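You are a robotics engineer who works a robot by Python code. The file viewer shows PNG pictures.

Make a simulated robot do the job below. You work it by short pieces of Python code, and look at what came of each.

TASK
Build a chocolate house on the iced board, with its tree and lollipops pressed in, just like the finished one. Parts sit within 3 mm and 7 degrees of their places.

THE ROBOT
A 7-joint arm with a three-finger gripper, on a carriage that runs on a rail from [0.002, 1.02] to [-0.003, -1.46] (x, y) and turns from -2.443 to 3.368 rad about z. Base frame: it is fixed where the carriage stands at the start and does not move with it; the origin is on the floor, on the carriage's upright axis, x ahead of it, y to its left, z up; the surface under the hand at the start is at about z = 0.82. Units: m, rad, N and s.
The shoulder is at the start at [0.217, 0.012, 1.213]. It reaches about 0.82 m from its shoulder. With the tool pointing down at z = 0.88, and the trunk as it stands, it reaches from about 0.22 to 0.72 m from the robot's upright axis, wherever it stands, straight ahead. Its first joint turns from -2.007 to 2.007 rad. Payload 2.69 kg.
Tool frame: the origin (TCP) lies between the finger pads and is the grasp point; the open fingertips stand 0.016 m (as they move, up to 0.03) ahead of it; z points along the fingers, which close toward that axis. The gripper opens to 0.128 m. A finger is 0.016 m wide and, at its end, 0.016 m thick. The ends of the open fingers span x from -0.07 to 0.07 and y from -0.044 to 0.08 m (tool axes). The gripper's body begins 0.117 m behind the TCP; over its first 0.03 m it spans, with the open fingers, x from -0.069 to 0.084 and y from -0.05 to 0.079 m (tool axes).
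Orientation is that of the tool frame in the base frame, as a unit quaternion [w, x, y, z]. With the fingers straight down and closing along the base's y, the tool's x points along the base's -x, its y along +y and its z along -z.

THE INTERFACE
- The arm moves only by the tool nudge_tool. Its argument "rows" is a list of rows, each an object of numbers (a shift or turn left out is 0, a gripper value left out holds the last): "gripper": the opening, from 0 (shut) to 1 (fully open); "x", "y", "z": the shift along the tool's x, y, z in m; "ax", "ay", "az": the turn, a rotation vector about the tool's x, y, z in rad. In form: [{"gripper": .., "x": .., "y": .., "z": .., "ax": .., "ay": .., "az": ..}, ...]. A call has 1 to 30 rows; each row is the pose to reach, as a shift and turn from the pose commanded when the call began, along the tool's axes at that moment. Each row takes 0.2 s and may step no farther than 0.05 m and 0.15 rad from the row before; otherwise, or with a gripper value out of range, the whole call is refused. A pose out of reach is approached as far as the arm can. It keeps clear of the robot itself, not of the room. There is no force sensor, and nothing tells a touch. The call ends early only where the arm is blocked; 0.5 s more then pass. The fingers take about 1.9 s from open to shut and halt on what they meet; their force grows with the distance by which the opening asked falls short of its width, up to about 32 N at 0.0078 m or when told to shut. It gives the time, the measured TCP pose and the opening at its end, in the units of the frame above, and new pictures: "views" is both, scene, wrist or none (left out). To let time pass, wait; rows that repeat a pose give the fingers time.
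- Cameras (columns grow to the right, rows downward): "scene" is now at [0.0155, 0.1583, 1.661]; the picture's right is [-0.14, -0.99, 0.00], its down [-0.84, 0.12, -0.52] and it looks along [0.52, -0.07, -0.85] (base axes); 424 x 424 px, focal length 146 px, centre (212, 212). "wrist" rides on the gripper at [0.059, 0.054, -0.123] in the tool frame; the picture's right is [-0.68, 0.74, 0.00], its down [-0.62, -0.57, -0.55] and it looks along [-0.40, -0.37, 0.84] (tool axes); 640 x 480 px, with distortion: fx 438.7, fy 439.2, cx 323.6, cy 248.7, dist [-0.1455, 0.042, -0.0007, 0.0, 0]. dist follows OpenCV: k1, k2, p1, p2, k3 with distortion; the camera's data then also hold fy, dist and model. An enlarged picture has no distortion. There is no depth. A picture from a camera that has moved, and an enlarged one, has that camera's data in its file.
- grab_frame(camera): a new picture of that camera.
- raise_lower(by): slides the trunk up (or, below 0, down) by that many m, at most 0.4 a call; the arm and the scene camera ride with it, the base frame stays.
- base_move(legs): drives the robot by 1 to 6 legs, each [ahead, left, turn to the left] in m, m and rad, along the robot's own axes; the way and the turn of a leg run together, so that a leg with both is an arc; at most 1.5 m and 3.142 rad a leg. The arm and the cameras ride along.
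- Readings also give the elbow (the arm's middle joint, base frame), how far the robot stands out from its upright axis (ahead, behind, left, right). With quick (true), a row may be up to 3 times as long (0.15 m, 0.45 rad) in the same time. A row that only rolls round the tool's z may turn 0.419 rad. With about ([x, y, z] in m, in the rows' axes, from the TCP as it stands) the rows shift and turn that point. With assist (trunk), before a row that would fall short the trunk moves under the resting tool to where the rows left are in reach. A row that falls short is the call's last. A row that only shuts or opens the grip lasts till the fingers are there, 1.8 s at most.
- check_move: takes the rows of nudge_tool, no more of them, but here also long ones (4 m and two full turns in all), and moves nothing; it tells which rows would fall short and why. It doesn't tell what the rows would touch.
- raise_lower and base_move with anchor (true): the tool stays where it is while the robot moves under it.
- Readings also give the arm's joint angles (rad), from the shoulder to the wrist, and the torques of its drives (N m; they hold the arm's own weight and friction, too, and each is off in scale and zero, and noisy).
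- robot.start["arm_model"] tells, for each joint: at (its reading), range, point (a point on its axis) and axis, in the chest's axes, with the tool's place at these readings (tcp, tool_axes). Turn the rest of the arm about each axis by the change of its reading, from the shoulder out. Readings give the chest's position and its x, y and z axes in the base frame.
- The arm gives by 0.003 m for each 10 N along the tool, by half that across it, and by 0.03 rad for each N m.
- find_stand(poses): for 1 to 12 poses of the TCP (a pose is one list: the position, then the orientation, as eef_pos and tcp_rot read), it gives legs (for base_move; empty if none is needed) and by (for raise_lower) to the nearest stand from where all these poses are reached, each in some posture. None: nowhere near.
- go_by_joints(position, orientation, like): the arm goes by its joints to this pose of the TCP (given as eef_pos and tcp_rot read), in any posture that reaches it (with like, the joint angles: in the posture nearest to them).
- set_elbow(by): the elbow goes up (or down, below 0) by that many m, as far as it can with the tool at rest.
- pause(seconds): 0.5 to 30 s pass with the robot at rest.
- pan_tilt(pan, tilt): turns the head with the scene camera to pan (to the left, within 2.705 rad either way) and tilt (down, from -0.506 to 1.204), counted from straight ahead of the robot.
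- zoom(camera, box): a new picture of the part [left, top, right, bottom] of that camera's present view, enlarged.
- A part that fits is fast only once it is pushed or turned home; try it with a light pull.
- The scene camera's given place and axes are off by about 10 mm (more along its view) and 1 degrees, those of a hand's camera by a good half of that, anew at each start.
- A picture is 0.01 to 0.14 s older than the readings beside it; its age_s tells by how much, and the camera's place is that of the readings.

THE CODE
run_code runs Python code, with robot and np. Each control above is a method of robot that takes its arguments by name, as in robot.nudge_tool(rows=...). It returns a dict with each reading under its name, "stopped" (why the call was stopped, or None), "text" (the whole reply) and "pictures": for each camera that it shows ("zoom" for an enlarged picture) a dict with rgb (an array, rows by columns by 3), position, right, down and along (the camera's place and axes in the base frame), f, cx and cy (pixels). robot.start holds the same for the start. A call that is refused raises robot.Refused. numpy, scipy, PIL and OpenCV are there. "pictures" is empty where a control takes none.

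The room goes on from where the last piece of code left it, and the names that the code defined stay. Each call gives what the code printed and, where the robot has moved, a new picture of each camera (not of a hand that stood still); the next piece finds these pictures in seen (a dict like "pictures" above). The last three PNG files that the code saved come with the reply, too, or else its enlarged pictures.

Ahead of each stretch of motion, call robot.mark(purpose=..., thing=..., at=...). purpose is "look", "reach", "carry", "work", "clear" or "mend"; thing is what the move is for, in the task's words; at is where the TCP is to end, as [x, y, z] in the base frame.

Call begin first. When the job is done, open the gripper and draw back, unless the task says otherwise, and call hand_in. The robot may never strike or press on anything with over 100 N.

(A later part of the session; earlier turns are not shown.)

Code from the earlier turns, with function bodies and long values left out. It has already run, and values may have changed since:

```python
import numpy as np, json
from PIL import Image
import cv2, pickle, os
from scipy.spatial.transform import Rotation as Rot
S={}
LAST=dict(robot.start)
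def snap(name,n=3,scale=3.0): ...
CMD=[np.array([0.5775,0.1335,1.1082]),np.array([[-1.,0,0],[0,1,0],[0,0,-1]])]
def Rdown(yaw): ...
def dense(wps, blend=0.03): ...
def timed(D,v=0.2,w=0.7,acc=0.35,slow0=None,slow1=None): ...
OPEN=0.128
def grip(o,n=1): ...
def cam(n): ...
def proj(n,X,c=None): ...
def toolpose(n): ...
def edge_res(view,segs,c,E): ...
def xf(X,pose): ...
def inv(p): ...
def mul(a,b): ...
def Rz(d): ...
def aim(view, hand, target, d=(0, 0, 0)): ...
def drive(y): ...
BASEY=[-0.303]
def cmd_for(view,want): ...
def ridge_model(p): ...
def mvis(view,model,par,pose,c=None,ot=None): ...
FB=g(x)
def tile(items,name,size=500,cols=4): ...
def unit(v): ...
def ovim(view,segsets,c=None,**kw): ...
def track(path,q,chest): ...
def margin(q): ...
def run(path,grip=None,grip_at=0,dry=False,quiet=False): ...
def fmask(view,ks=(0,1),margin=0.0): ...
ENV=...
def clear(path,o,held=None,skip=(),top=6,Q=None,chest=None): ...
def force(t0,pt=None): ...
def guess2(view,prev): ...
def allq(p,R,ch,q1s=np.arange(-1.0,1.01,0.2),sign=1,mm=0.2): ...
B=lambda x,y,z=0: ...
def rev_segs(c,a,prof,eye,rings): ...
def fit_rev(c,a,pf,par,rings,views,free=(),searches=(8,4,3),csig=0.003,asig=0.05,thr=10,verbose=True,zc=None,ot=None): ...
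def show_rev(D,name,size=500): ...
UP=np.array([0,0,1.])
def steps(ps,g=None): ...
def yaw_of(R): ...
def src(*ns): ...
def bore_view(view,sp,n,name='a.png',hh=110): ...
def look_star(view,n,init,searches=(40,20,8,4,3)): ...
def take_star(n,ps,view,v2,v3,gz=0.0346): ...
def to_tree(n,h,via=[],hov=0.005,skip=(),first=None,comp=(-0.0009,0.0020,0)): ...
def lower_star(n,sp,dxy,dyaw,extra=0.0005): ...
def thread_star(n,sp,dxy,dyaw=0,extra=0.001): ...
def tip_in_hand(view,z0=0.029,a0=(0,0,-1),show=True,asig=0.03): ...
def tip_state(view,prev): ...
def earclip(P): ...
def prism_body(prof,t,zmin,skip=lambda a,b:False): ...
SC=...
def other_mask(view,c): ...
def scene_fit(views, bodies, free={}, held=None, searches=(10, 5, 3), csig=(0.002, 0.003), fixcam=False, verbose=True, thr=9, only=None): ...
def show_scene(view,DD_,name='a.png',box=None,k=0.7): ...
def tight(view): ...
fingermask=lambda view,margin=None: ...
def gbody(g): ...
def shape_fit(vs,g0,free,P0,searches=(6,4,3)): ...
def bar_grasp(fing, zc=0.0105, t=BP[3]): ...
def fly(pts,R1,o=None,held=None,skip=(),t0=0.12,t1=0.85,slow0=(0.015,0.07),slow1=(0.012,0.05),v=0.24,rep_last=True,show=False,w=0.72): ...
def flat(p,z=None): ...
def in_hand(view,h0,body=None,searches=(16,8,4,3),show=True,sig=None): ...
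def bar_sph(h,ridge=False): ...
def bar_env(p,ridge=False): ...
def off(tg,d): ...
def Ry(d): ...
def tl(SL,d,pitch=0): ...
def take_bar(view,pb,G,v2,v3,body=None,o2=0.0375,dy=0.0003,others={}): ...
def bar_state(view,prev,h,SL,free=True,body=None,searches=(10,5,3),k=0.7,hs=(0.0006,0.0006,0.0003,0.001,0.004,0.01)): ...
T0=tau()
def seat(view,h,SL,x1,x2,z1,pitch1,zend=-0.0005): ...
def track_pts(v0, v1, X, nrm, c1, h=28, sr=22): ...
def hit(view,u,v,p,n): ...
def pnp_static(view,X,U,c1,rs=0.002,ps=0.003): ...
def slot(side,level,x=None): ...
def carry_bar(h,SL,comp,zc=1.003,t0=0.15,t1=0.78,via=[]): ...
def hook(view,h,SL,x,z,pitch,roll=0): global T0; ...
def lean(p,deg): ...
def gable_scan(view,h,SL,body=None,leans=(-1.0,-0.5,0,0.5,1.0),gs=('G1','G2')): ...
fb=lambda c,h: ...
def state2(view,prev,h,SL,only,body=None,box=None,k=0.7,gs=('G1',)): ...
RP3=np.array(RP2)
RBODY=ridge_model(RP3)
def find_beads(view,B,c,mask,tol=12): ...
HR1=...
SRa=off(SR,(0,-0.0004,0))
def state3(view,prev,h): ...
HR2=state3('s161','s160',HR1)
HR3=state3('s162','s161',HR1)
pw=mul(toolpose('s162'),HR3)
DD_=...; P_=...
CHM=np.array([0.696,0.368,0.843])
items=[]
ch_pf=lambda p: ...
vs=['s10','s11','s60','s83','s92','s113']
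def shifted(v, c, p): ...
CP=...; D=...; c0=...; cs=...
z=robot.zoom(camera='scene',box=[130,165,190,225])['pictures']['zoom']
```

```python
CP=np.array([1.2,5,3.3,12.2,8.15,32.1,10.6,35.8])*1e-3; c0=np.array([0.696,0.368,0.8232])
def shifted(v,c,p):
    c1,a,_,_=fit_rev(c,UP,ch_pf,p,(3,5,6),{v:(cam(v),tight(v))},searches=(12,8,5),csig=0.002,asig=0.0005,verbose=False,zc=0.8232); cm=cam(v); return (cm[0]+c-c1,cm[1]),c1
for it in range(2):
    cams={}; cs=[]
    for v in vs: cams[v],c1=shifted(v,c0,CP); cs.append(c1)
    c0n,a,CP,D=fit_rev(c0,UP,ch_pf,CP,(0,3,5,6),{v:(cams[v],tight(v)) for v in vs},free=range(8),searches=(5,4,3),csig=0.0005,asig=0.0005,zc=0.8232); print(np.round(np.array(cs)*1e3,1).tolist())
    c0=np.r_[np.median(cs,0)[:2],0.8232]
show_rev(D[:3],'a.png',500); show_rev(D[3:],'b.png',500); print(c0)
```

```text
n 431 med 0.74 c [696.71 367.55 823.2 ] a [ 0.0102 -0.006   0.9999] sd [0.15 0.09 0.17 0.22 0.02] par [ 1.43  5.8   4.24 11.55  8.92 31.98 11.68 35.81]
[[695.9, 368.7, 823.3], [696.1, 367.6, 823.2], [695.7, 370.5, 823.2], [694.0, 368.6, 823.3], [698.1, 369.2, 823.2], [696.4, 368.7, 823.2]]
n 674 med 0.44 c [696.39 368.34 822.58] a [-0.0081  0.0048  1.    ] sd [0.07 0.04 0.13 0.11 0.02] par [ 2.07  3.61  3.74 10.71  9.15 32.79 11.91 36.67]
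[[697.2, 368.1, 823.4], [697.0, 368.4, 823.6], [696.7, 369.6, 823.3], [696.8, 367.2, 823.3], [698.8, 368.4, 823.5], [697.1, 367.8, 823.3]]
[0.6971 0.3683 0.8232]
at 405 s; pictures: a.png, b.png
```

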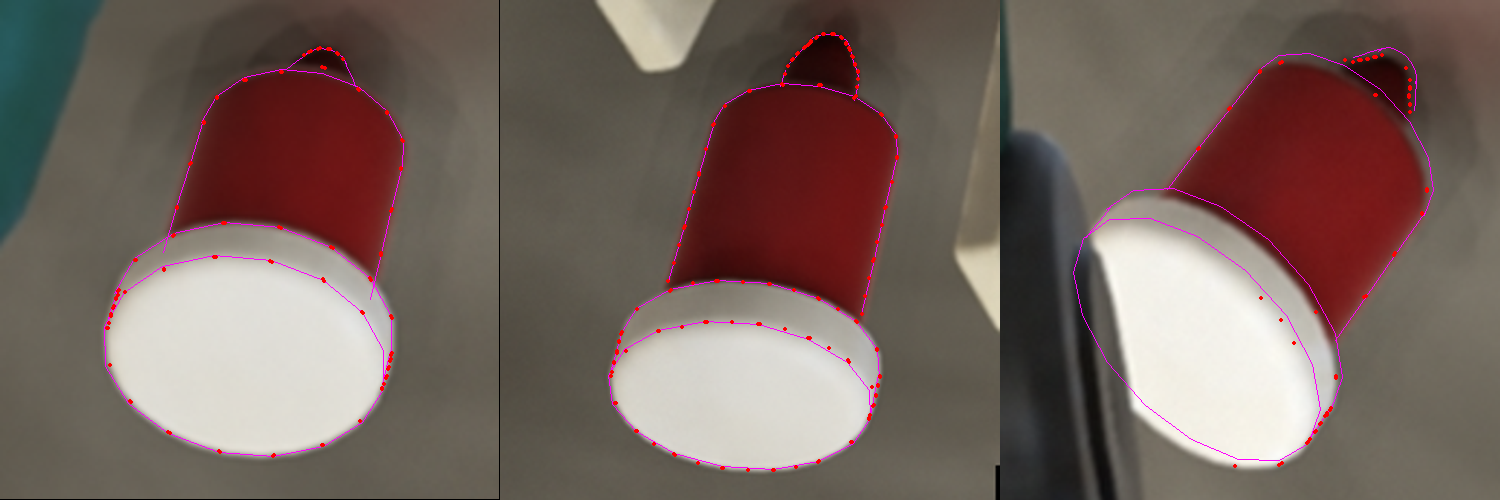

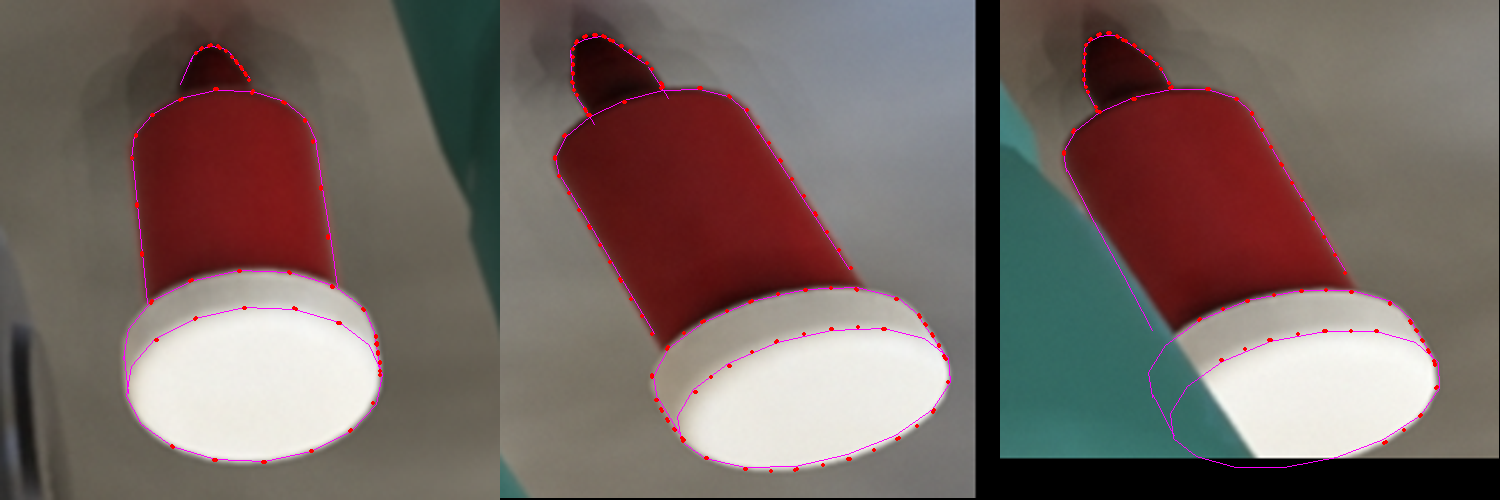

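```python
CP=np.array([1.9,4.2,3.85,10.6,9.1,32.5,11.9,36.4])*1e-3; CHM=np.array([0.6968,0.3683,0.8232])
cf=xf([0,0,0.1157-0.0106],FB); items=[]
for v in S:
    if 'cmd' not in S[v]: continue
    c=cam(v); q=cf+[0,0,0.025]
    if (q-c[0])@c[1][:,2]<0.05: continue
    uv=proj(v,q[None])[0]
    if 100<uv[0]<2060 and 100<uv[1]<1520 and not tight(v)[int(uv[1]),int(uv[0])] and np.linalg.norm(q-c[0])<0.55: items.append(v); print(v,np.round(c[0],3),np.round(uv))
if items:
    out=Image.new('RGB',(450*min(4,len(items)),450))
    for i,v in enumerate(items[:4]):
        cm=cam(v); sg=rev_segs(cf,UP,ch_pf(CP)[3:],cm[0],(0,2,3)); uv=proj(v,(cf+[0,0,0.022])[None])[0]
        out.paste(ovim(v,[sg,mvis(v,ridge_model,RP3,mul(FB,(np.array([0,0,0.093]),Rz(90))))],box=tuple(int(t) for t in(uv[0]-110,uv[1]-110,uv[0]+110,uv[1]+110)),k=450/220),(450*i,0))
    out.save('a.png')
CH=np.array(LAST['chest position'])
for by in(0.24,0.28,0.32):
    ch=CH+[0,by+0.0914,0]
    for z in(0.871,0.905,0.96):
        qs=allq(np.r_[CHM[:2],z],Rdown(-72),ch,q1s=np.arange(-1.2,1.21,0.1),mm=0.1); print(by,z,len(qs),np.round(max(qs,key=lambda q:q[3]),2) if qs else None)
for by in(-0.09,-0.05,0.0):
    ch=CH+[0,by+0.0914,0]; qs=allq(B(0,0,185),Rdown(-72),ch,q1s=np.arange(-1.2,1.21,0.1),mm=0.1); print(by,len(qs),np.round(max(qs,key=lambda q:q[3]),2) if qs else None)
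```

```text
s0 [0.529 0.186 1.225] [1721.  891.]
s1 [0.528 0.389 1.224] [1084. 1270.]
s25 [0.528 0.342 1.132] [ 536. 1480.]
0.24 0.871 11 [-0.2   0.    1.06  0.96 -0.37  1.32  1.09]
0.24 0.905 11 [-0.2   0.    1.02  0.91 -0.41  1.44  1.04]
0.24 0.96 9 [-0.2   0.    0.98  0.76 -0.51  1.68  0.95]
0.28 0.871 12 [-0.1  -0.05  1.03  1.03 -0.35  1.27  1.05]
0.28 0.905 12 [-0.1  -0.05  0.98  0.99 -0.39  1.39  1.01]
0.28 0.96 10 [-0.1  -0.05  0.93  0.86 -0.48  1.62  0.92]
0.32 0.871 13 [-0.1   0.03  1.01  1.07 -0.34  1.24  0.98]
0.32 0.905 13 [-0.1   0.03  0.96  1.03 -0.38  1.35  0.94]
0.32 0.96 11 [-0.1   0.03  0.91  0.91 -0.47  1.58  0.86]
-0.09 17 [ 0.4   0.02  0.53  1.31 -0.45  1.54  0.38]
-0.05 16 [ 0.5  -0.03  0.61  1.18 -0.48  1.61  0.3 ]
0.0 12 [ 0.6  -0.06  0.73  0.96 -0.54  1.75  0.18]
at 405 s; pictures: a.png
```

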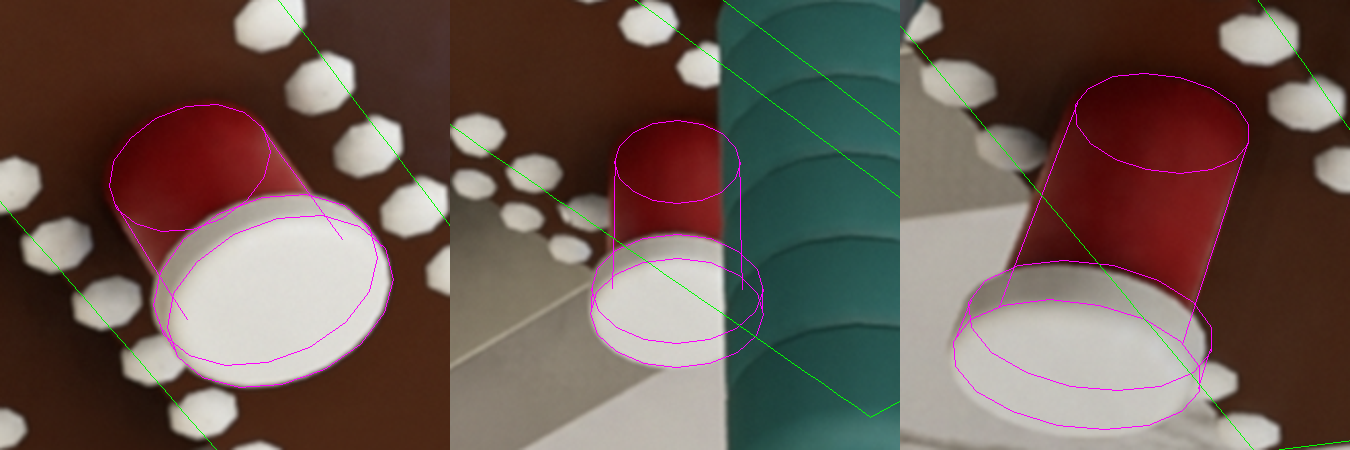

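```python
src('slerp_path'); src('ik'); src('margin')
q0=np.array(LAST['joint angles']); CH=np.array(LAST['chest position'])
print(yaw_of(CMD[1]))
for by in (0.2,0.28,0.36,0.44):
  for yaw in (-72,-50,-90):
    ch=CH+[0,by-BASEY[0],0]
    p0=np.array([0.567,-0.3228+by-BASEY[0],1.02])
    D=dense([(p0,CMD[1]),(np.array([0.61,0.30,1.0]),Rdown(yaw)),(np.array([0.6968,0.3683,0.95]),Rdown(yaw)),(np.array([0.6968,0.3683,0.871]),Rdown(yaw))])
    q,e,Q=track(D[::6]+[D[-1]],q0,ch)
    print(by,yaw,'err',round(e,4),np.round(q,2),'minq6',np.abs(Q[:,5]).min().round(2),'margin',min(map(margin,Q)).round(2))
```

```text
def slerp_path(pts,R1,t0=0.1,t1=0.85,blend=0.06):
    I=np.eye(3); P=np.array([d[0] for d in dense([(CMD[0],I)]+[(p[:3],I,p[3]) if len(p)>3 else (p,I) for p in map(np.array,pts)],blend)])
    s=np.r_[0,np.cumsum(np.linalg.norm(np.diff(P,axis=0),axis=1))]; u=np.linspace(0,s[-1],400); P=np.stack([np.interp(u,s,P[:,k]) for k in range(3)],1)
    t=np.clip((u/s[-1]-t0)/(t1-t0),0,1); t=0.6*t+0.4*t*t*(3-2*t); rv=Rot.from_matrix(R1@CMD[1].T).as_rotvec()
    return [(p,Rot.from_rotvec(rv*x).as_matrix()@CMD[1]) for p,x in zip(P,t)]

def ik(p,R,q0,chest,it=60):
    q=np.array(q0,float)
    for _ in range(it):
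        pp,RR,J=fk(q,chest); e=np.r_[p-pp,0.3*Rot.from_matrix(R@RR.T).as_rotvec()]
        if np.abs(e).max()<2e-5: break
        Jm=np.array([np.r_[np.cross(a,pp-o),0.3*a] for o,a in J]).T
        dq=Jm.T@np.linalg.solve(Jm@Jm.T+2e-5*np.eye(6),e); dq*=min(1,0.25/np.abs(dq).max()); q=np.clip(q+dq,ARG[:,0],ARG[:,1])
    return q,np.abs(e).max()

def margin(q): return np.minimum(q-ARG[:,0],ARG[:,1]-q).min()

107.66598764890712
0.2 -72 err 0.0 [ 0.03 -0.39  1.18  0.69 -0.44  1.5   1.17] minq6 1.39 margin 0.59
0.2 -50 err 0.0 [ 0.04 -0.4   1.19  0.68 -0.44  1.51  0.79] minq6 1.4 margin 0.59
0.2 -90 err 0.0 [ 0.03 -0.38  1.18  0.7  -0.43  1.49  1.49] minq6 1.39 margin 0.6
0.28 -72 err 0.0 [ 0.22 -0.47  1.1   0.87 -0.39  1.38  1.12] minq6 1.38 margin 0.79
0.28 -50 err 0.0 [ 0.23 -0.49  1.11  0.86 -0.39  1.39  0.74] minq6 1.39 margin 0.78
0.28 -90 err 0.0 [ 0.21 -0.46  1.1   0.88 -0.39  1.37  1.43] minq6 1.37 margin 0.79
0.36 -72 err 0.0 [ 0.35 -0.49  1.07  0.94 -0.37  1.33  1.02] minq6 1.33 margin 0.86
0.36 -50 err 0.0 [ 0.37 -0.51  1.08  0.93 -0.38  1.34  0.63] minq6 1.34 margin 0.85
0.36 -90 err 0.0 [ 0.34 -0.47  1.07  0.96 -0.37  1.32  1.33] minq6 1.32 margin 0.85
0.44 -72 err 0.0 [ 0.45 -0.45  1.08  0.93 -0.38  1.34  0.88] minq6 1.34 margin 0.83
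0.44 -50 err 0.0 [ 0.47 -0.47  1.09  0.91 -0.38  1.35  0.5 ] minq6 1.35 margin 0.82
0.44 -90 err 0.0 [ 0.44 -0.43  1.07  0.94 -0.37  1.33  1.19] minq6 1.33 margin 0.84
at 405 s; pictures: none, as the robot has not moved
```

```python
p0=CMD[0].copy()
path=timed(dense([(p0,CMD[1]),(p0+[0,0,0.048],CMD[1])]),v=0.12)
print(len(path)); clear(path,LAST['opening'])
run(path)
robot.mark(purpose='reach',thing='chimney',at=[0.6968,0.3683,0.871])
r=drive(0.28)
Image.fromarray(r['pictures']['scene']['rgb']).resize((848,848),Image.BICUBIC).save('a.png')
```

```text
4
  clear: hand-Rr 3 (row 0, z23), hand-U1 10 (row 0, z23), hand-U2 10 (row 0, z23), hand-g1_2 12 (row 0, z23), hand-g-1_2 13 (row 0, z23), hand-g1_1 24 (row 0, z23)
run t 405.8 eef [ 0.569  -0.3225  1.0252] eef-cmd mm [1.9 0.3 0.3] rot deg [ 0.04 -0.18  0.31] open 0.0664 stopped None
   q [0.784, -0.487, 0.55, 1.321, -0.438, 1.503, 0.527] tau [0.03, 0.57, -12.41, -5.97, -0.05, 0.05, -0.03] base [0.0011, -0.0914, 0.006] chest [-0.0005, -0.0919, 1.1126]
drive t 408.5 eef [0.5695 0.0504 1.0259] eef-cmd mm [1.9 0.3 1. ] rot deg [-0.05 -0.11  0.47] open 0.0664 stopped None
   q [0.784, -0.487, 0.55, 1.321, -0.438, 1.503, 0.527] tau [0.43, 0.28, -12.65, -5.76, -0.08, -0.03, 0.0] base [0.0011, 0.2792, 0.003] chest [0.0006, 0.2795, 1.1123]
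at 408 s; pictures: scene, wrist, a.png
```

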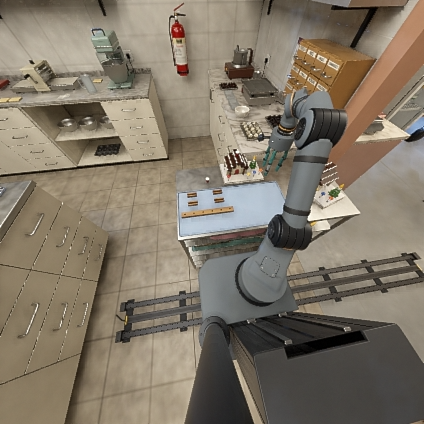

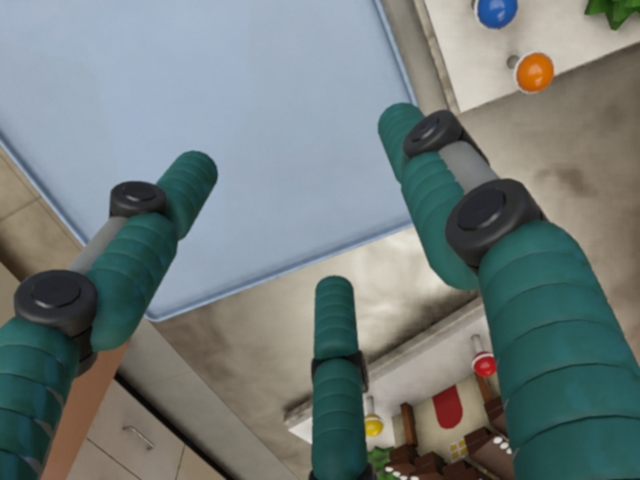

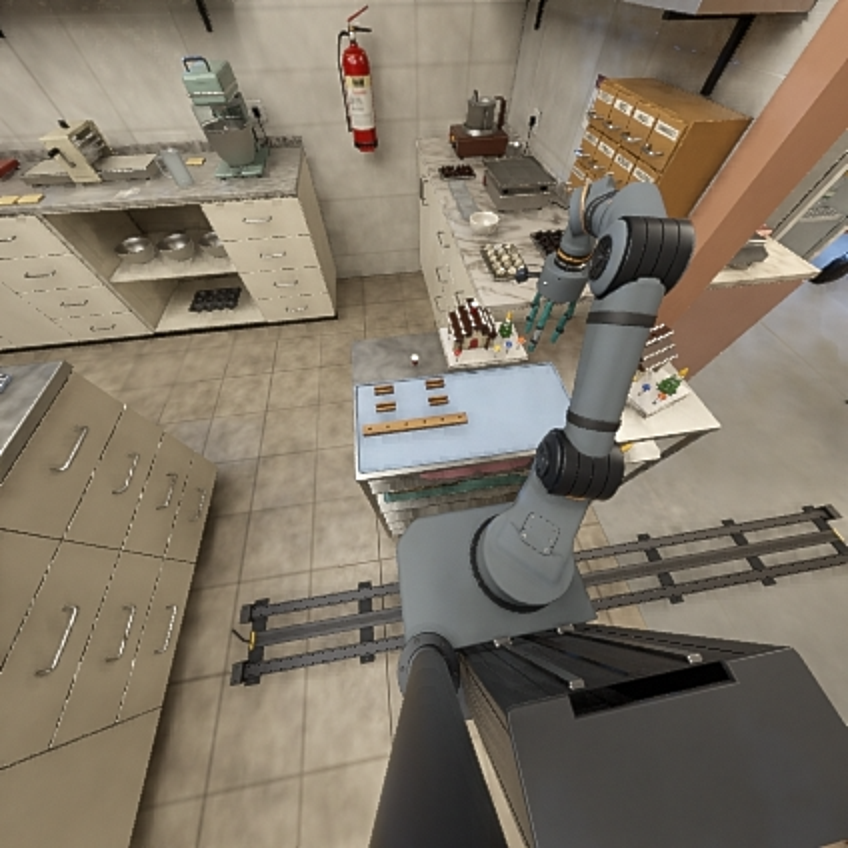

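```python
z=robot.zoom(camera='scene',box=[190,162,226,198])['pictures']['zoom']
Image.fromarray(z['rgb']).resize((700,700),Image.BICUBIC).save('a.png')
CHM=np.array(CHM)
Rg=Rdown(-72)
path=fly([(0.61,0.27,1.005,0.12),(CHM[0]-0.001,CHM[1],0.955,0.04),(CHM[0]-0.001,CHM[1],0.905)],Rg,o=0.0664,show=True)
```

```text
16 rows; every row is in reach | my ik err 0.0 end q [ 0.21 -0.46  1.04  0.87 -0.42  1.47  1.08] min|q6| 1.42 margin 0.81 max step [0.08 0.05 0.07 0.09 0.03 0.06 0.1 ]
  clear: hand-chim 27 (row 14, z23), hand-rimx 46 (row 14, z23), hand-table 51 (row 14, z23), hand-tray 53 (row 14, z23), hand-f_top 58 (row 4, z23), hand-f_low 58 (row 9, z23), hand-f_mid 59 (row 5, z23), hand-f_board 60 (row 14, z23)
[[569, 58, 1024], [572, 74, 1023], [578, 103, 1020], [586, 147, 1016], [596, 193, 1012], [609, 237, 1005], [626, 278, 996], [641, 304, 987], [656, 322, 978], [669, 337, 971], [680, 350, 963], [692, 364, 949], [696, 368, 924], [696, 368, 912], [696, 368, 905], [696, 368, 905]]
at 408 s; pictures: scene, wrist, a.png
```

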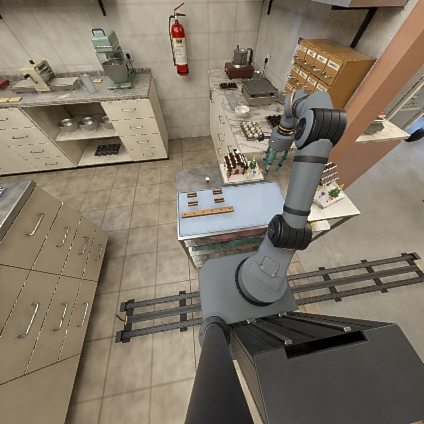

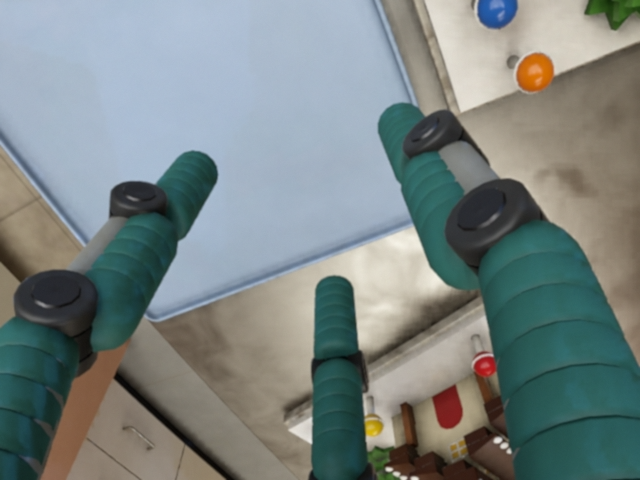

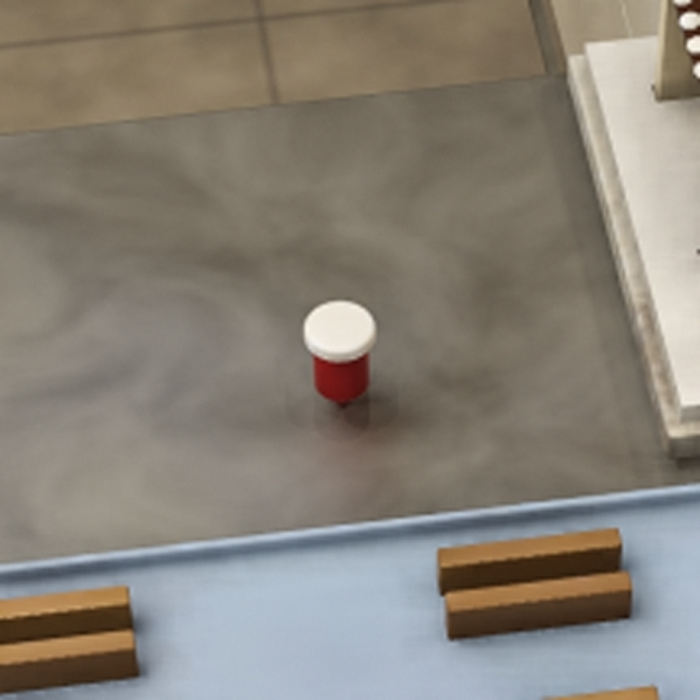

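```python
run(path,grip=0.034,grip_at=3)
snap('s164')
v='s164'
c,a,p,D=fit_rev(CHM,UP,ch_pf,CP,(3,5,6),{v:(cam(v),tight(v))},searches=(22,10,5,3),csig=0.003,asig=0.003,zc=0.8232)
show_rev(D,'a.png',700)
print('in tool',np.round(xf(c,inv(toolpose(v)))*1e3,2),'tool-cmd',np.round((toolpose(v)[0]-CMD[0])*1e3,2))
Image.fromarray(S[v]['rgb']).resize((1080,810)).save('b.png')
```

```text
run t 412.0 eef [0.6948 0.3686 0.9033] eef-cmd mm [-1.   0.3 -1.7] rot deg [0.07 0.09 0.3 ] open 0.0344 stopped None
   q [0.197, -0.431, 1.026, 0.887, -0.419, 1.459, 1.07] tau [-0.11, 0.28, -16.12, -6.04, -0.01, 0.09, -0.03] base [0.0012, 0.2795, 0.002] chest [0.001, 0.2776, 1.1112]
n 159 med 0.36 c [696.65 368.46 823.15] a [-0.0066 -0.0097  0.9999] sd [0.1  0.1  0.16 0.1  0.12] 
in tool [-0.66  1.87 80.94] tool-cmd [-0.95  0.15 -0.9 ]
at 412 s; pictures: scene, wrist, a.png, b.png
```

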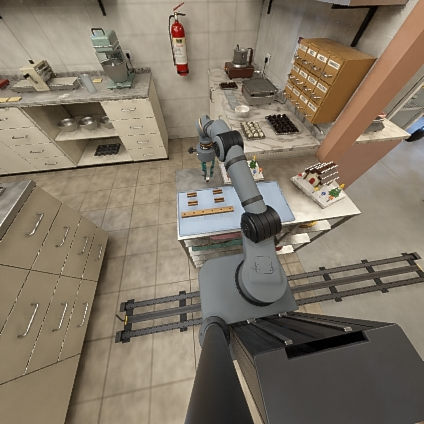

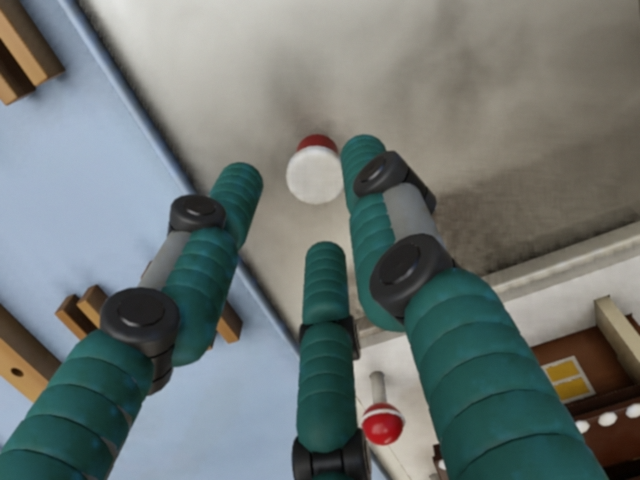

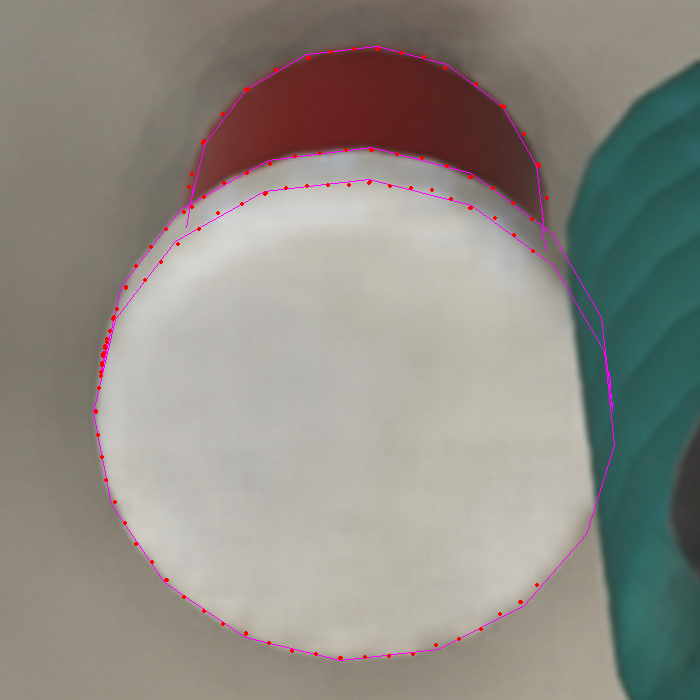

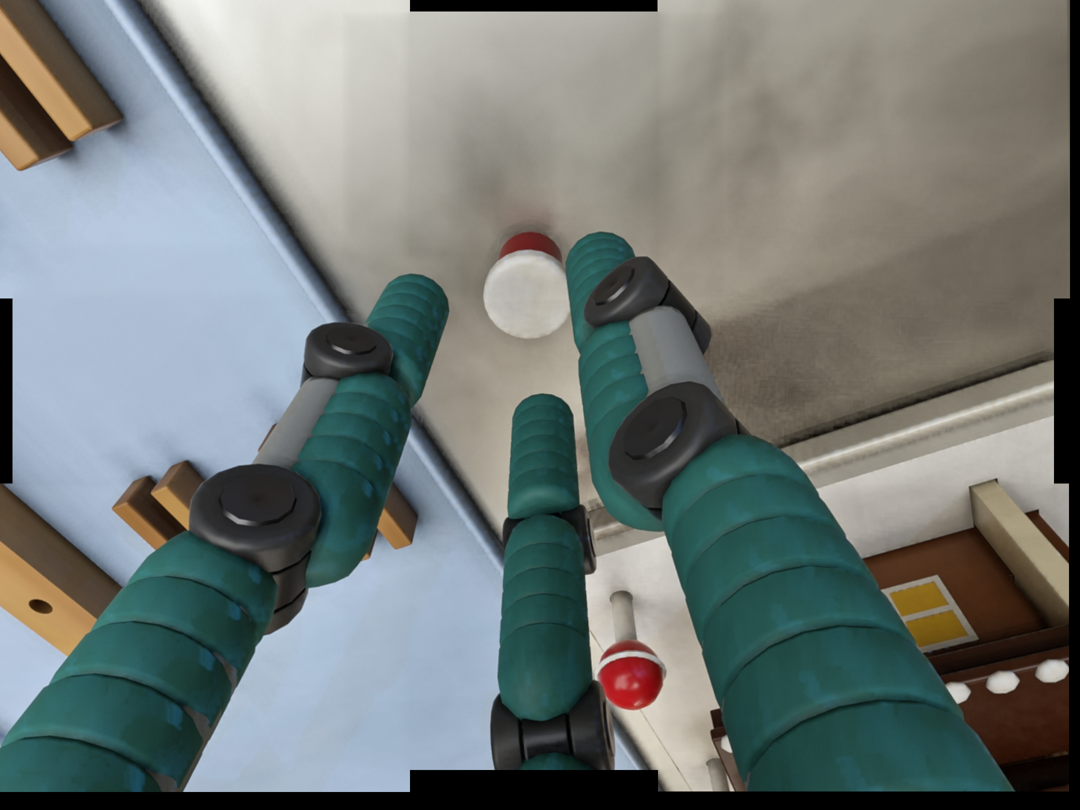

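```python
cap=c+a*0.0345; print(cap)
want=(np.array([cap[0]+0.0001,cap[1]+0.0001,0.871]),Rg)
pc,Rc=cmd_for('s164',want); print(pc,np.degrees(Rot.from_matrix(Rc@CMD[1].T).as_rotvec()))
p0=CMD[0].copy()
path=timed(dense([(p0,CMD[1]),(np.array([pc[0],pc[1],p0[2]-0.012]),CMD[1]),(pc,CMD[1])],0.005),v=0.06,slow1=(0.008,0.03)); path+=[path[-1]]
print(len(path)); clear(path,0.0344)
run(path)
snap('s165'); v='s165'
c,a,p,D=fit_rev(c,UP,ch_pf,CP,(3,5,6),{v:(cam(v),tight(v))},searches=(22,10,5,3),csig=0.003,asig=0.003,zc=0.8232)
show_rev(D,'a.png',700)
t=toolpose(v)
print('tip in tool',np.round(xf(c,inv(t))*1e3,2),'cap in tool',np.round(xf(c+a*0.0345,inv(t))*1e3,2),'tool-cmd',np.round((t[0]-CMD[0])*1e3,2),'tool z',t[1][:,2])
Image.fromarray(S[v]['rgb']).resize((1080,810)).save('b.png')
```

```text
[0.6964 0.3681 0.8576]
[0.6975 0.3681 0.8719] [-0.0356 -0.1297 -0.3479]
6
  clear: hand-chim 2 (row 2, z22), hand-table 19 (row 4, z22), hand-rimx 33 (row 4, z22), hand-tray 39 (row 4, z22), hand-cleat1 65 (row 4, z22), hand-f_board 66 (row 4, z22)
run t 413.4 eef [0.6963 0.3695 0.8713] eef-cmd mm [-1.2  1.4 -0.6] rot deg [0.07 0.09 0.39] open 0.0344 stopped None
   q [0.208, -0.447, 1.084, 0.904, -0.386, 1.367, 1.107] tau [0.72, -0.09, -16.39, -5.41, 0.01, -0.12, -0.01] base [0.0012, 0.2795, 0.002] chest [0.0011, 0.2778, 1.1112]
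n 195 med 0.55 c [696.68 369.03 823.24] a [-0.0041 -0.0085  1.    ] sd [0.08 0.09 0.14 0.09 0.09] 
tip in tool [-0.84 -0.07 48.59] cap in tool [-1.02 -0.35 14.09] tool-cmd [-0.9   1.74 -0.08] tool z [-0.0019  0.0008 -1.    ]
at 413 s; pictures: scene, wrist, a.png, b.png
```

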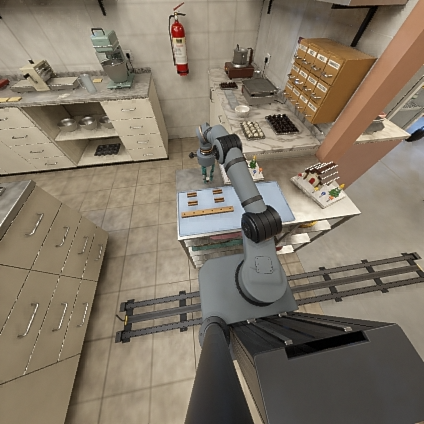

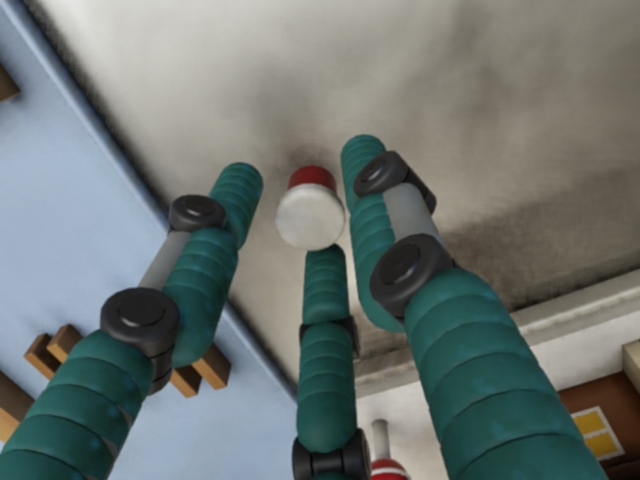

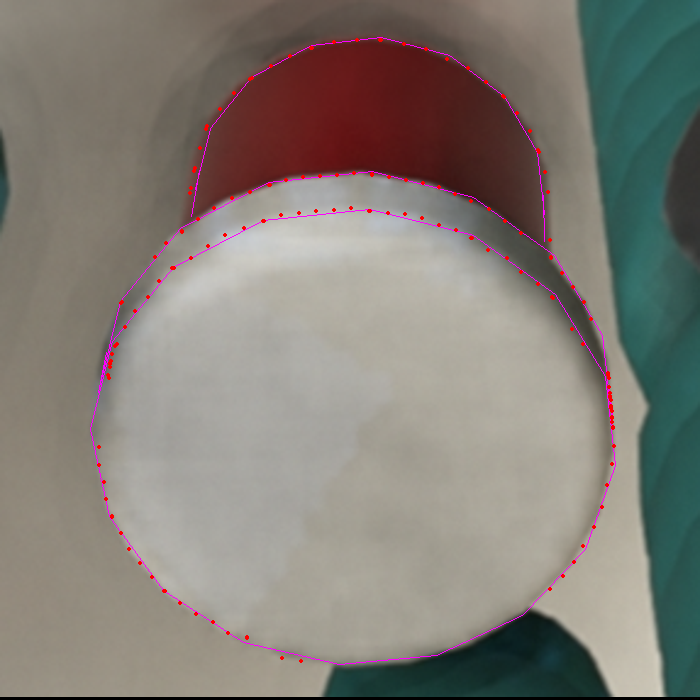

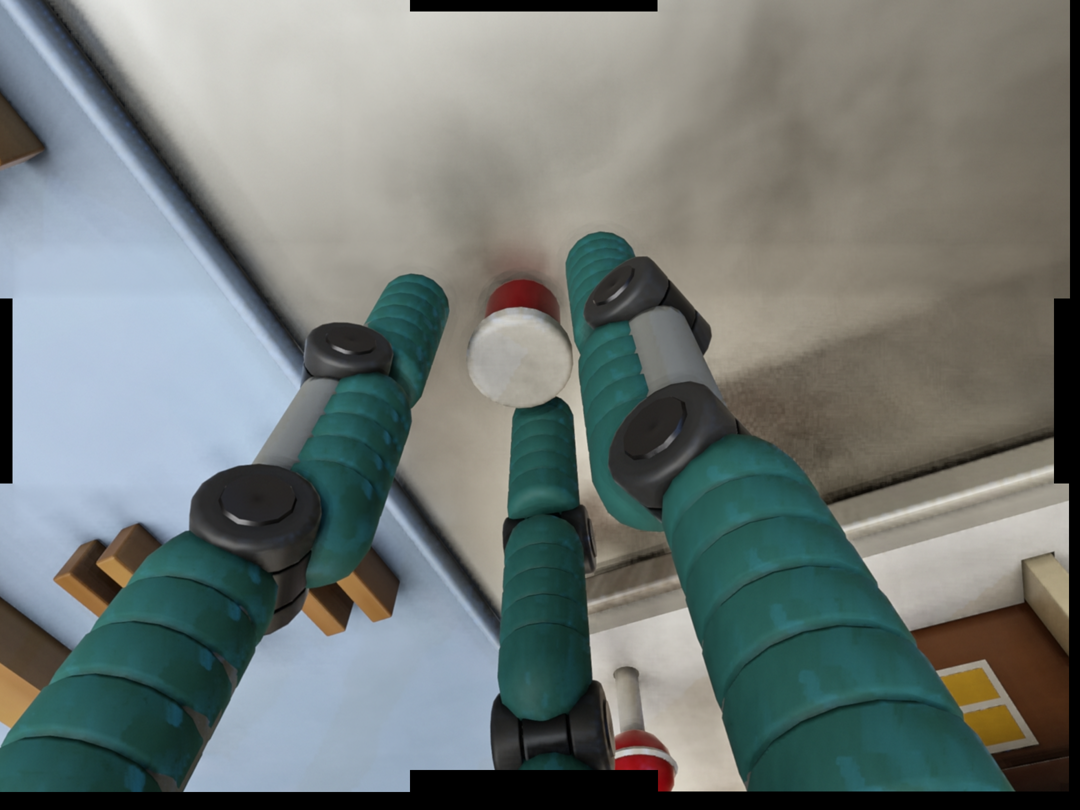

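```python
pn=CMD[0]+np.array([0,-0.0010,0])
steps([pn,pn,pn,pn,pn],[None,None,0.016/OPEN,None,None])
snap('s166'); v='s166'
def ch_in_hand(view,z0=0.0485,a0=(0,0,-1),show=True,asig=0.04,name='a.png',zsig=True):
    m=tight(view); t=toolpose(view); best=None; a0=np.array(a0,float)
    for dx,dy in [(0,0),(0.0007,0),(-0.0007,0),(0,0.0007),(0,-0.0007)]:
        capc=np.array([dx,dy,z0-0.0345]); tip=capc-a0*0.0345
        c,a,p,D=fit_rev(xf(tip,t),t[1]@a0,ch_pf,CP,(3,5,6),{view:(cam(view),m)},searches=(12,5,3),csig=0.0015,asig=asig,verbose=False,zc=xf(tip,t)[2] if zsig else None)
        v,cm,sg,E=D[0]; r=edge_res(v,sg,cm,E); sc=(np.abs(r)<0.8).sum()
        if best is None or sc>best[0]: best=(sc,c,a,D,len(r))
    sc,c,a,D,nn=best; ct=xf(c,inv(t)); at=t[1].T@a
    print('inl',sc,'of',nn,'peg tip in tool',np.round(ct*1e3,2),'cap',np.round((ct+at*0.0345)*1e3,2),'axis deg',np.degrees(at[:2]).round(2),'world',np.round(c*1e3,2))
    if show: show_rev(D,name,700)
    return ct,at
t=toolpose(v); print('tool',t[0],'tool-cmd',np.round((t[0]-CMD[0])*1e3,2))
ct,at=ch_in_hand(v,z0=t[0][2]-0.8232)
Image.fromarray(S[v]['rgb']).resize((1080,810)).save('b.png')
```

```text
steps t 415.2 eef [0.699  0.3667 0.8704] eef-cmd mm [ 1.5 -0.4 -1.5] rot deg [0.07 0.09 0.3 ] open 0.0236 stopped None
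   q [0.208, -0.443, 1.087, 0.899, -0.386, 1.368, 1.103] tau [0.52, 0.03, -16.23, -5.74, 0.03, 0.0, -0.02] base [0.0012, 0.2795, 0.002] chest [0.0011, 0.2777, 1.1112]
tool [0.6981 0.3678 0.8709] tool-cmd [ 0.65  0.73 -1.05]
inl 41 of 77 peg tip in tool [ 0.95 -0.87 47.75] cap [-0.18  0.08 13.28] axis deg [-1.88  1.58] world [696.89 368.42 823.1 ]
at 415 s; pictures: scene, wrist, a.png, b.png
```

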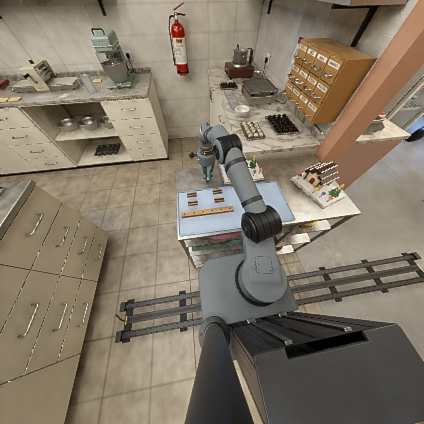

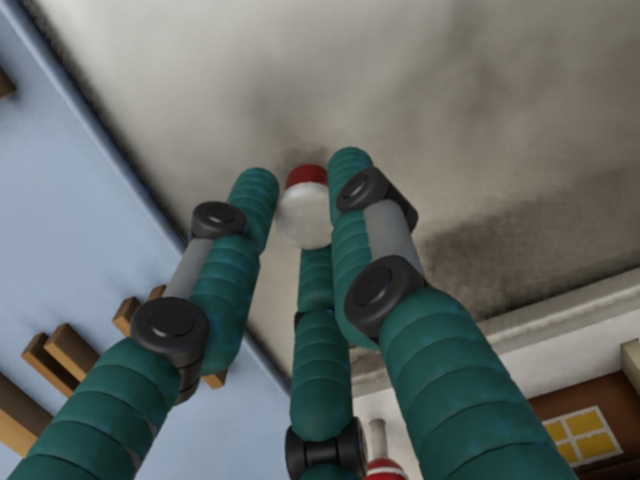

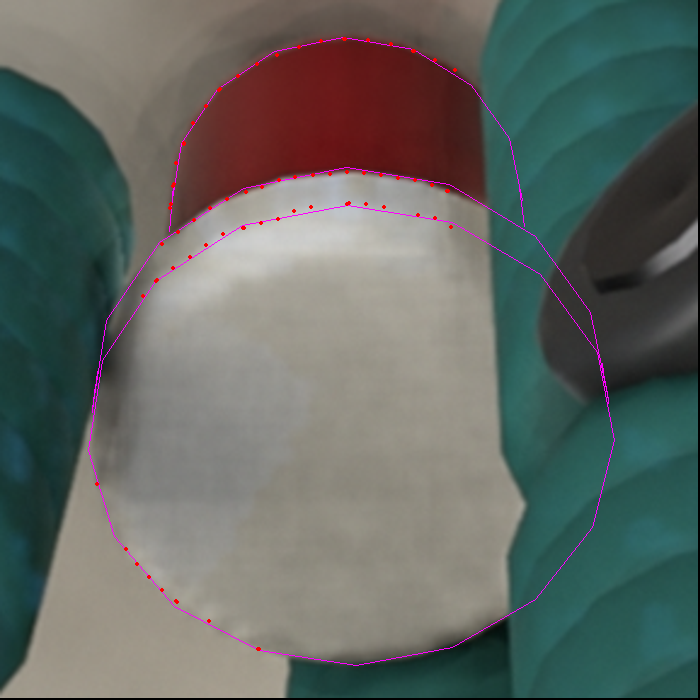

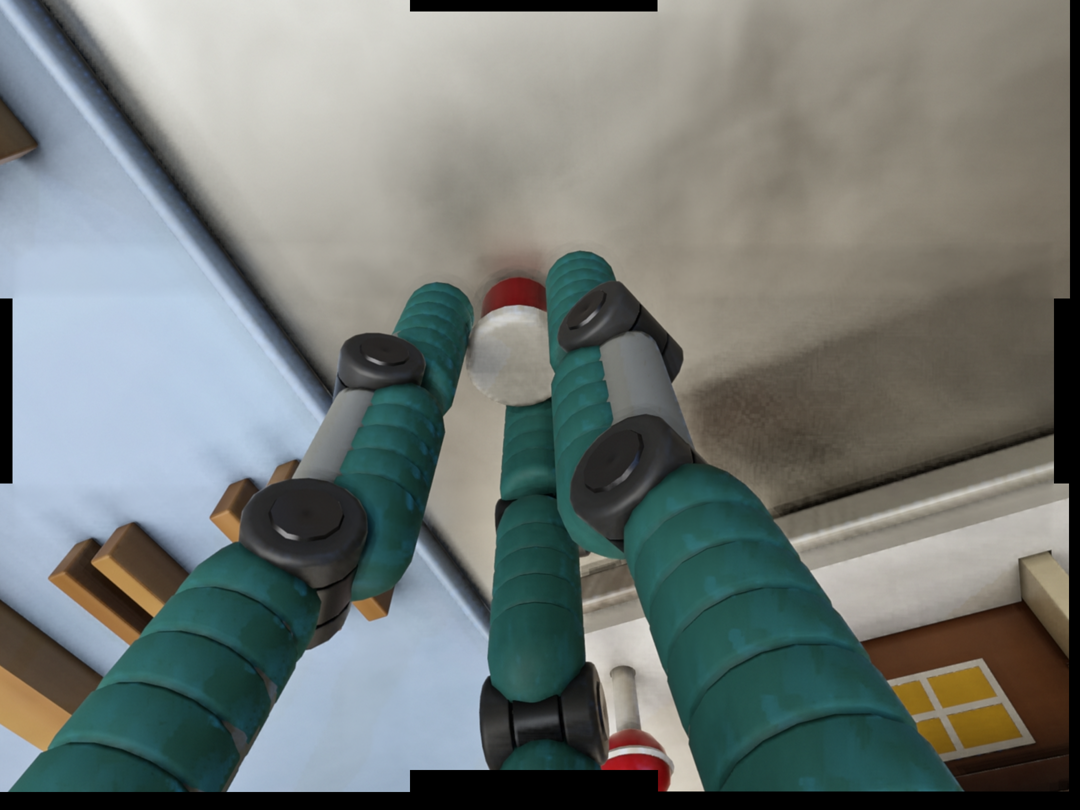

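```python
def ch_mask(view):
    s=S[view]; g=fmask(view,(0,1),0.0025); im=cv2.GaussianBlur(s['rgb'],(5,5),0).astype(int); R_,G_,B_=im[...,0],im[...,1],im[...,2]
    teal=((G_>R_*1.25+4)&(B_>R_*1.12+2)).astype(np.uint8)&g&fmask(view,(0,1),0.0012)
    teal=cv2.morphologyEx(teal,cv2.MORPH_OPEN,np.ones((5,5),np.uint8))
    return cv2.dilate(teal,np.ones((9,9),np.uint8))|fmask(view,(0,1),-0.0008)
def ch_in_hand(view,z0=0.04775,a0=(0,0,-1),show=True,asig=0.04,name='a.png',zsig=True,par=None,free=()):
    m=ch_mask(view); t=toolpose(view); best=None; a0=unit(np.array(a0,float)); par=CP if par is None else par
    for dx,dy in [(0,0),(0.0007,0),(-0.0007,0),(0,0.0007),(0,-0.0007)]:
        capc=np.array([dx,dy,z0-0.0345]); tip=capc-a0*0.0345
        c,a,p,D=fit_rev(xf(tip,t),t[1]@a0,ch_pf,par,(3,5,6),{view:(cam(view),m)},free=free,searches=(12,5,3),csig=0.0015,asig=asig,verbose=False,zc=xf(tip,t)[2] if zsig else None)
        v,cm,sg,E=D[0]; r=edge_res(v,sg,cm,E); sc=(np.abs(r)<0.8).sum()
        if best is None or sc>best[0]: best=(sc,c,a,D,len(r))
    sc,c,a,D,nn=best; ct=xf(c,inv(t)); at=t[1].T@a
    print('inl',sc,'of',nn,'peg tip in tool',np.round(ct*1e3,2),'cap',np.round((ct+at*0.0345)*1e3,2),'axis deg',np.degrees(at[:2]).round(2),'world',np.round(c*1e3,2))
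    if show: show_rev(D,name,700)
    return ct,at
ct,at=ch_in_hand('s166')
# the same fit on the free-standing chimney shows the fit's own bias
t5=toolpose('s165'); c5,a5,p5,D5=fit_rev(c,UP,ch_pf,CP,(3,5,6),{'s165':(cam('s165'),ch_mask('s165'))},searches=(10,5,3),csig=0.0015,asig=0.04,zc=0.8232)
print('bias in tool deg',np.degrees(t5[1].T@(a5-UP))[:2].round(2))
HOLE=xf([0,0,0.0226],SC['R'][1]); print('HOLE',HOLE,SC['R'][1][1][:,2])
heldS=np.array([[*(ct+at*z),r] for z,r in[(0.004,0.004),(0.009,0.004),(0.019,0.0095),(0.028,0.012)]])
def Rupright(at,R):
    w=R@at; ax=np.cross(w,UP); return Rot.from_rotvec(ax/np.linalg.norm(ax)*np.arcsin(np.linalg.norm(ax))).as_matrix()@R
R1=Rupright(at,CMD[1]); print(R1[:,2])
ENV.pop('chim',None)
p0=CMD[0].copy()
path=fly([(p0[0],p0[1],0.93,0.04),(0.59,0.30,1.025,0.12),(0.5765,0.05,1.037)],R1,held=heldS,show=True,t0=0.15)
```

```text
inl 53 of 93 peg tip in tool [ 0.94 -0.83 47.79] cap [-0.21  0.07 13.32] axis deg [-1.91  1.5 ] world [696.93 368.42 823.06]
n 216 med 0.57 c [696.74 369.03 823.32] a [-0.0056 -0.0079  1.    ] sd [0.09 0.1  0.14 0.11 0.09] 
bias in tool deg [-0.33 -0.45]
HOLE [ 0.5773 -0.3209  0.9626] [-0.0011  0.0002  1.    ]
[ 0.0352 -0.0236 -0.9991]
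17 rows; every row is in reach | my ik err 0.0 end q [ 0.76 -0.48  0.52  1.31 -0.45  1.51  0.54] min|q6| 1.39 margin 0.76 max step [0.07 0.05 0.08 0.09 0.02 0.06 0.11]
  clear: held-table 9 (row 0, z44), hand-table 28 (row 0, z21), hand-rimx 41 (row 0, z21), hand-tray 47 (row 0, z21), held-rimx 50 (row 0, z29), held-tray 55 (row 0, z29), hand-cleat1 68 (row 0, z21), hand-f_board 71 (row 0, z21)
[[697, 367, 880], [697, 367, 896], [693, 364, 924], [680, 356, 944], [667, 348, 957], [652, 339, 970], [636, 328, 985], [619, 310, 1000], [602, 280, 1014], [590, 235, 1025], [584, 188, 1030], [581, 141, 1033], [579, 97, 1035], [578, 70, 1036], [577, 57, 1037], [576, 50, 1037], [576, 50, 1037]]
at 415 s; pictures: scene, wrist, a.png
```

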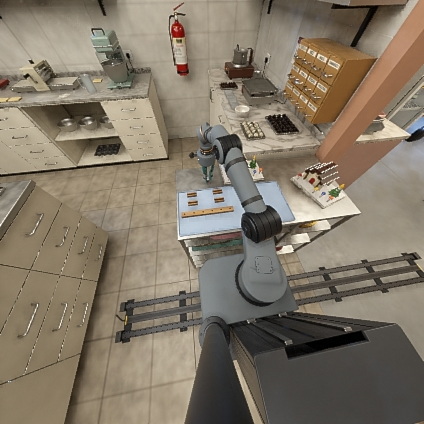

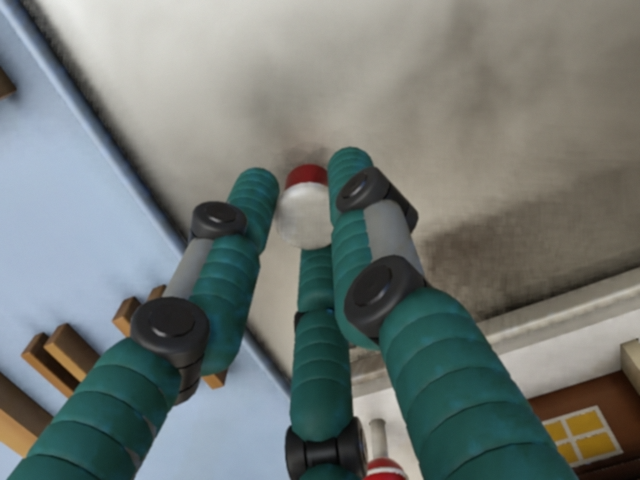

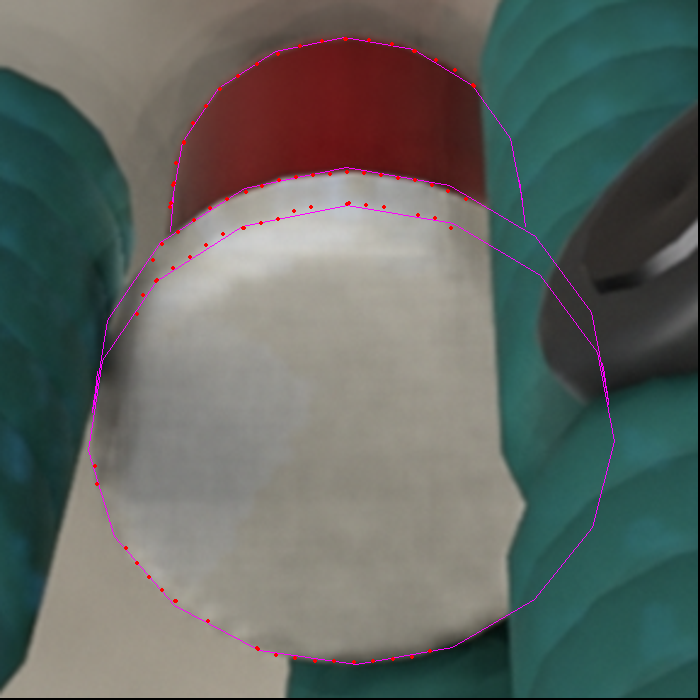

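```python
robot.mark(purpose='carry',thing='chimney',at=[float(HOLE[0]),float(HOLE[1]),1.0])
run(path)
snap('s167'); v='s167'
ct,at=ch_in_hand(v,a0=at)
Image.fromarray(S[v]['rgb']).resize((1080,810)).save('b.png')
```

```text
run t 419.0 eef [0.5785 0.0487 1.0368] eef-cmd mm [ 2.  -1.3 -0.2] rot deg [-0.32  0.11  0.22] open 0.0236 stopped None
   q [0.749, -0.454, 0.529, 1.306, -0.456, 1.504, 0.532] tau [0.0, 0.59, -12.63, -6.09, -0.11, -0.02, -0.05] base [0.0012, 0.2795, 0.002] chest [0.0004, 0.2797, 1.1134]
inl 63 of 100 peg tip in tool [ 1.11 -0.66 47.76] cap [-0.16  0.03 13.29] axis deg [-2.11  1.14] world [579.53  48.8  989.25]
at 419 s; pictures: scene, wrist, a.png, b.png
```

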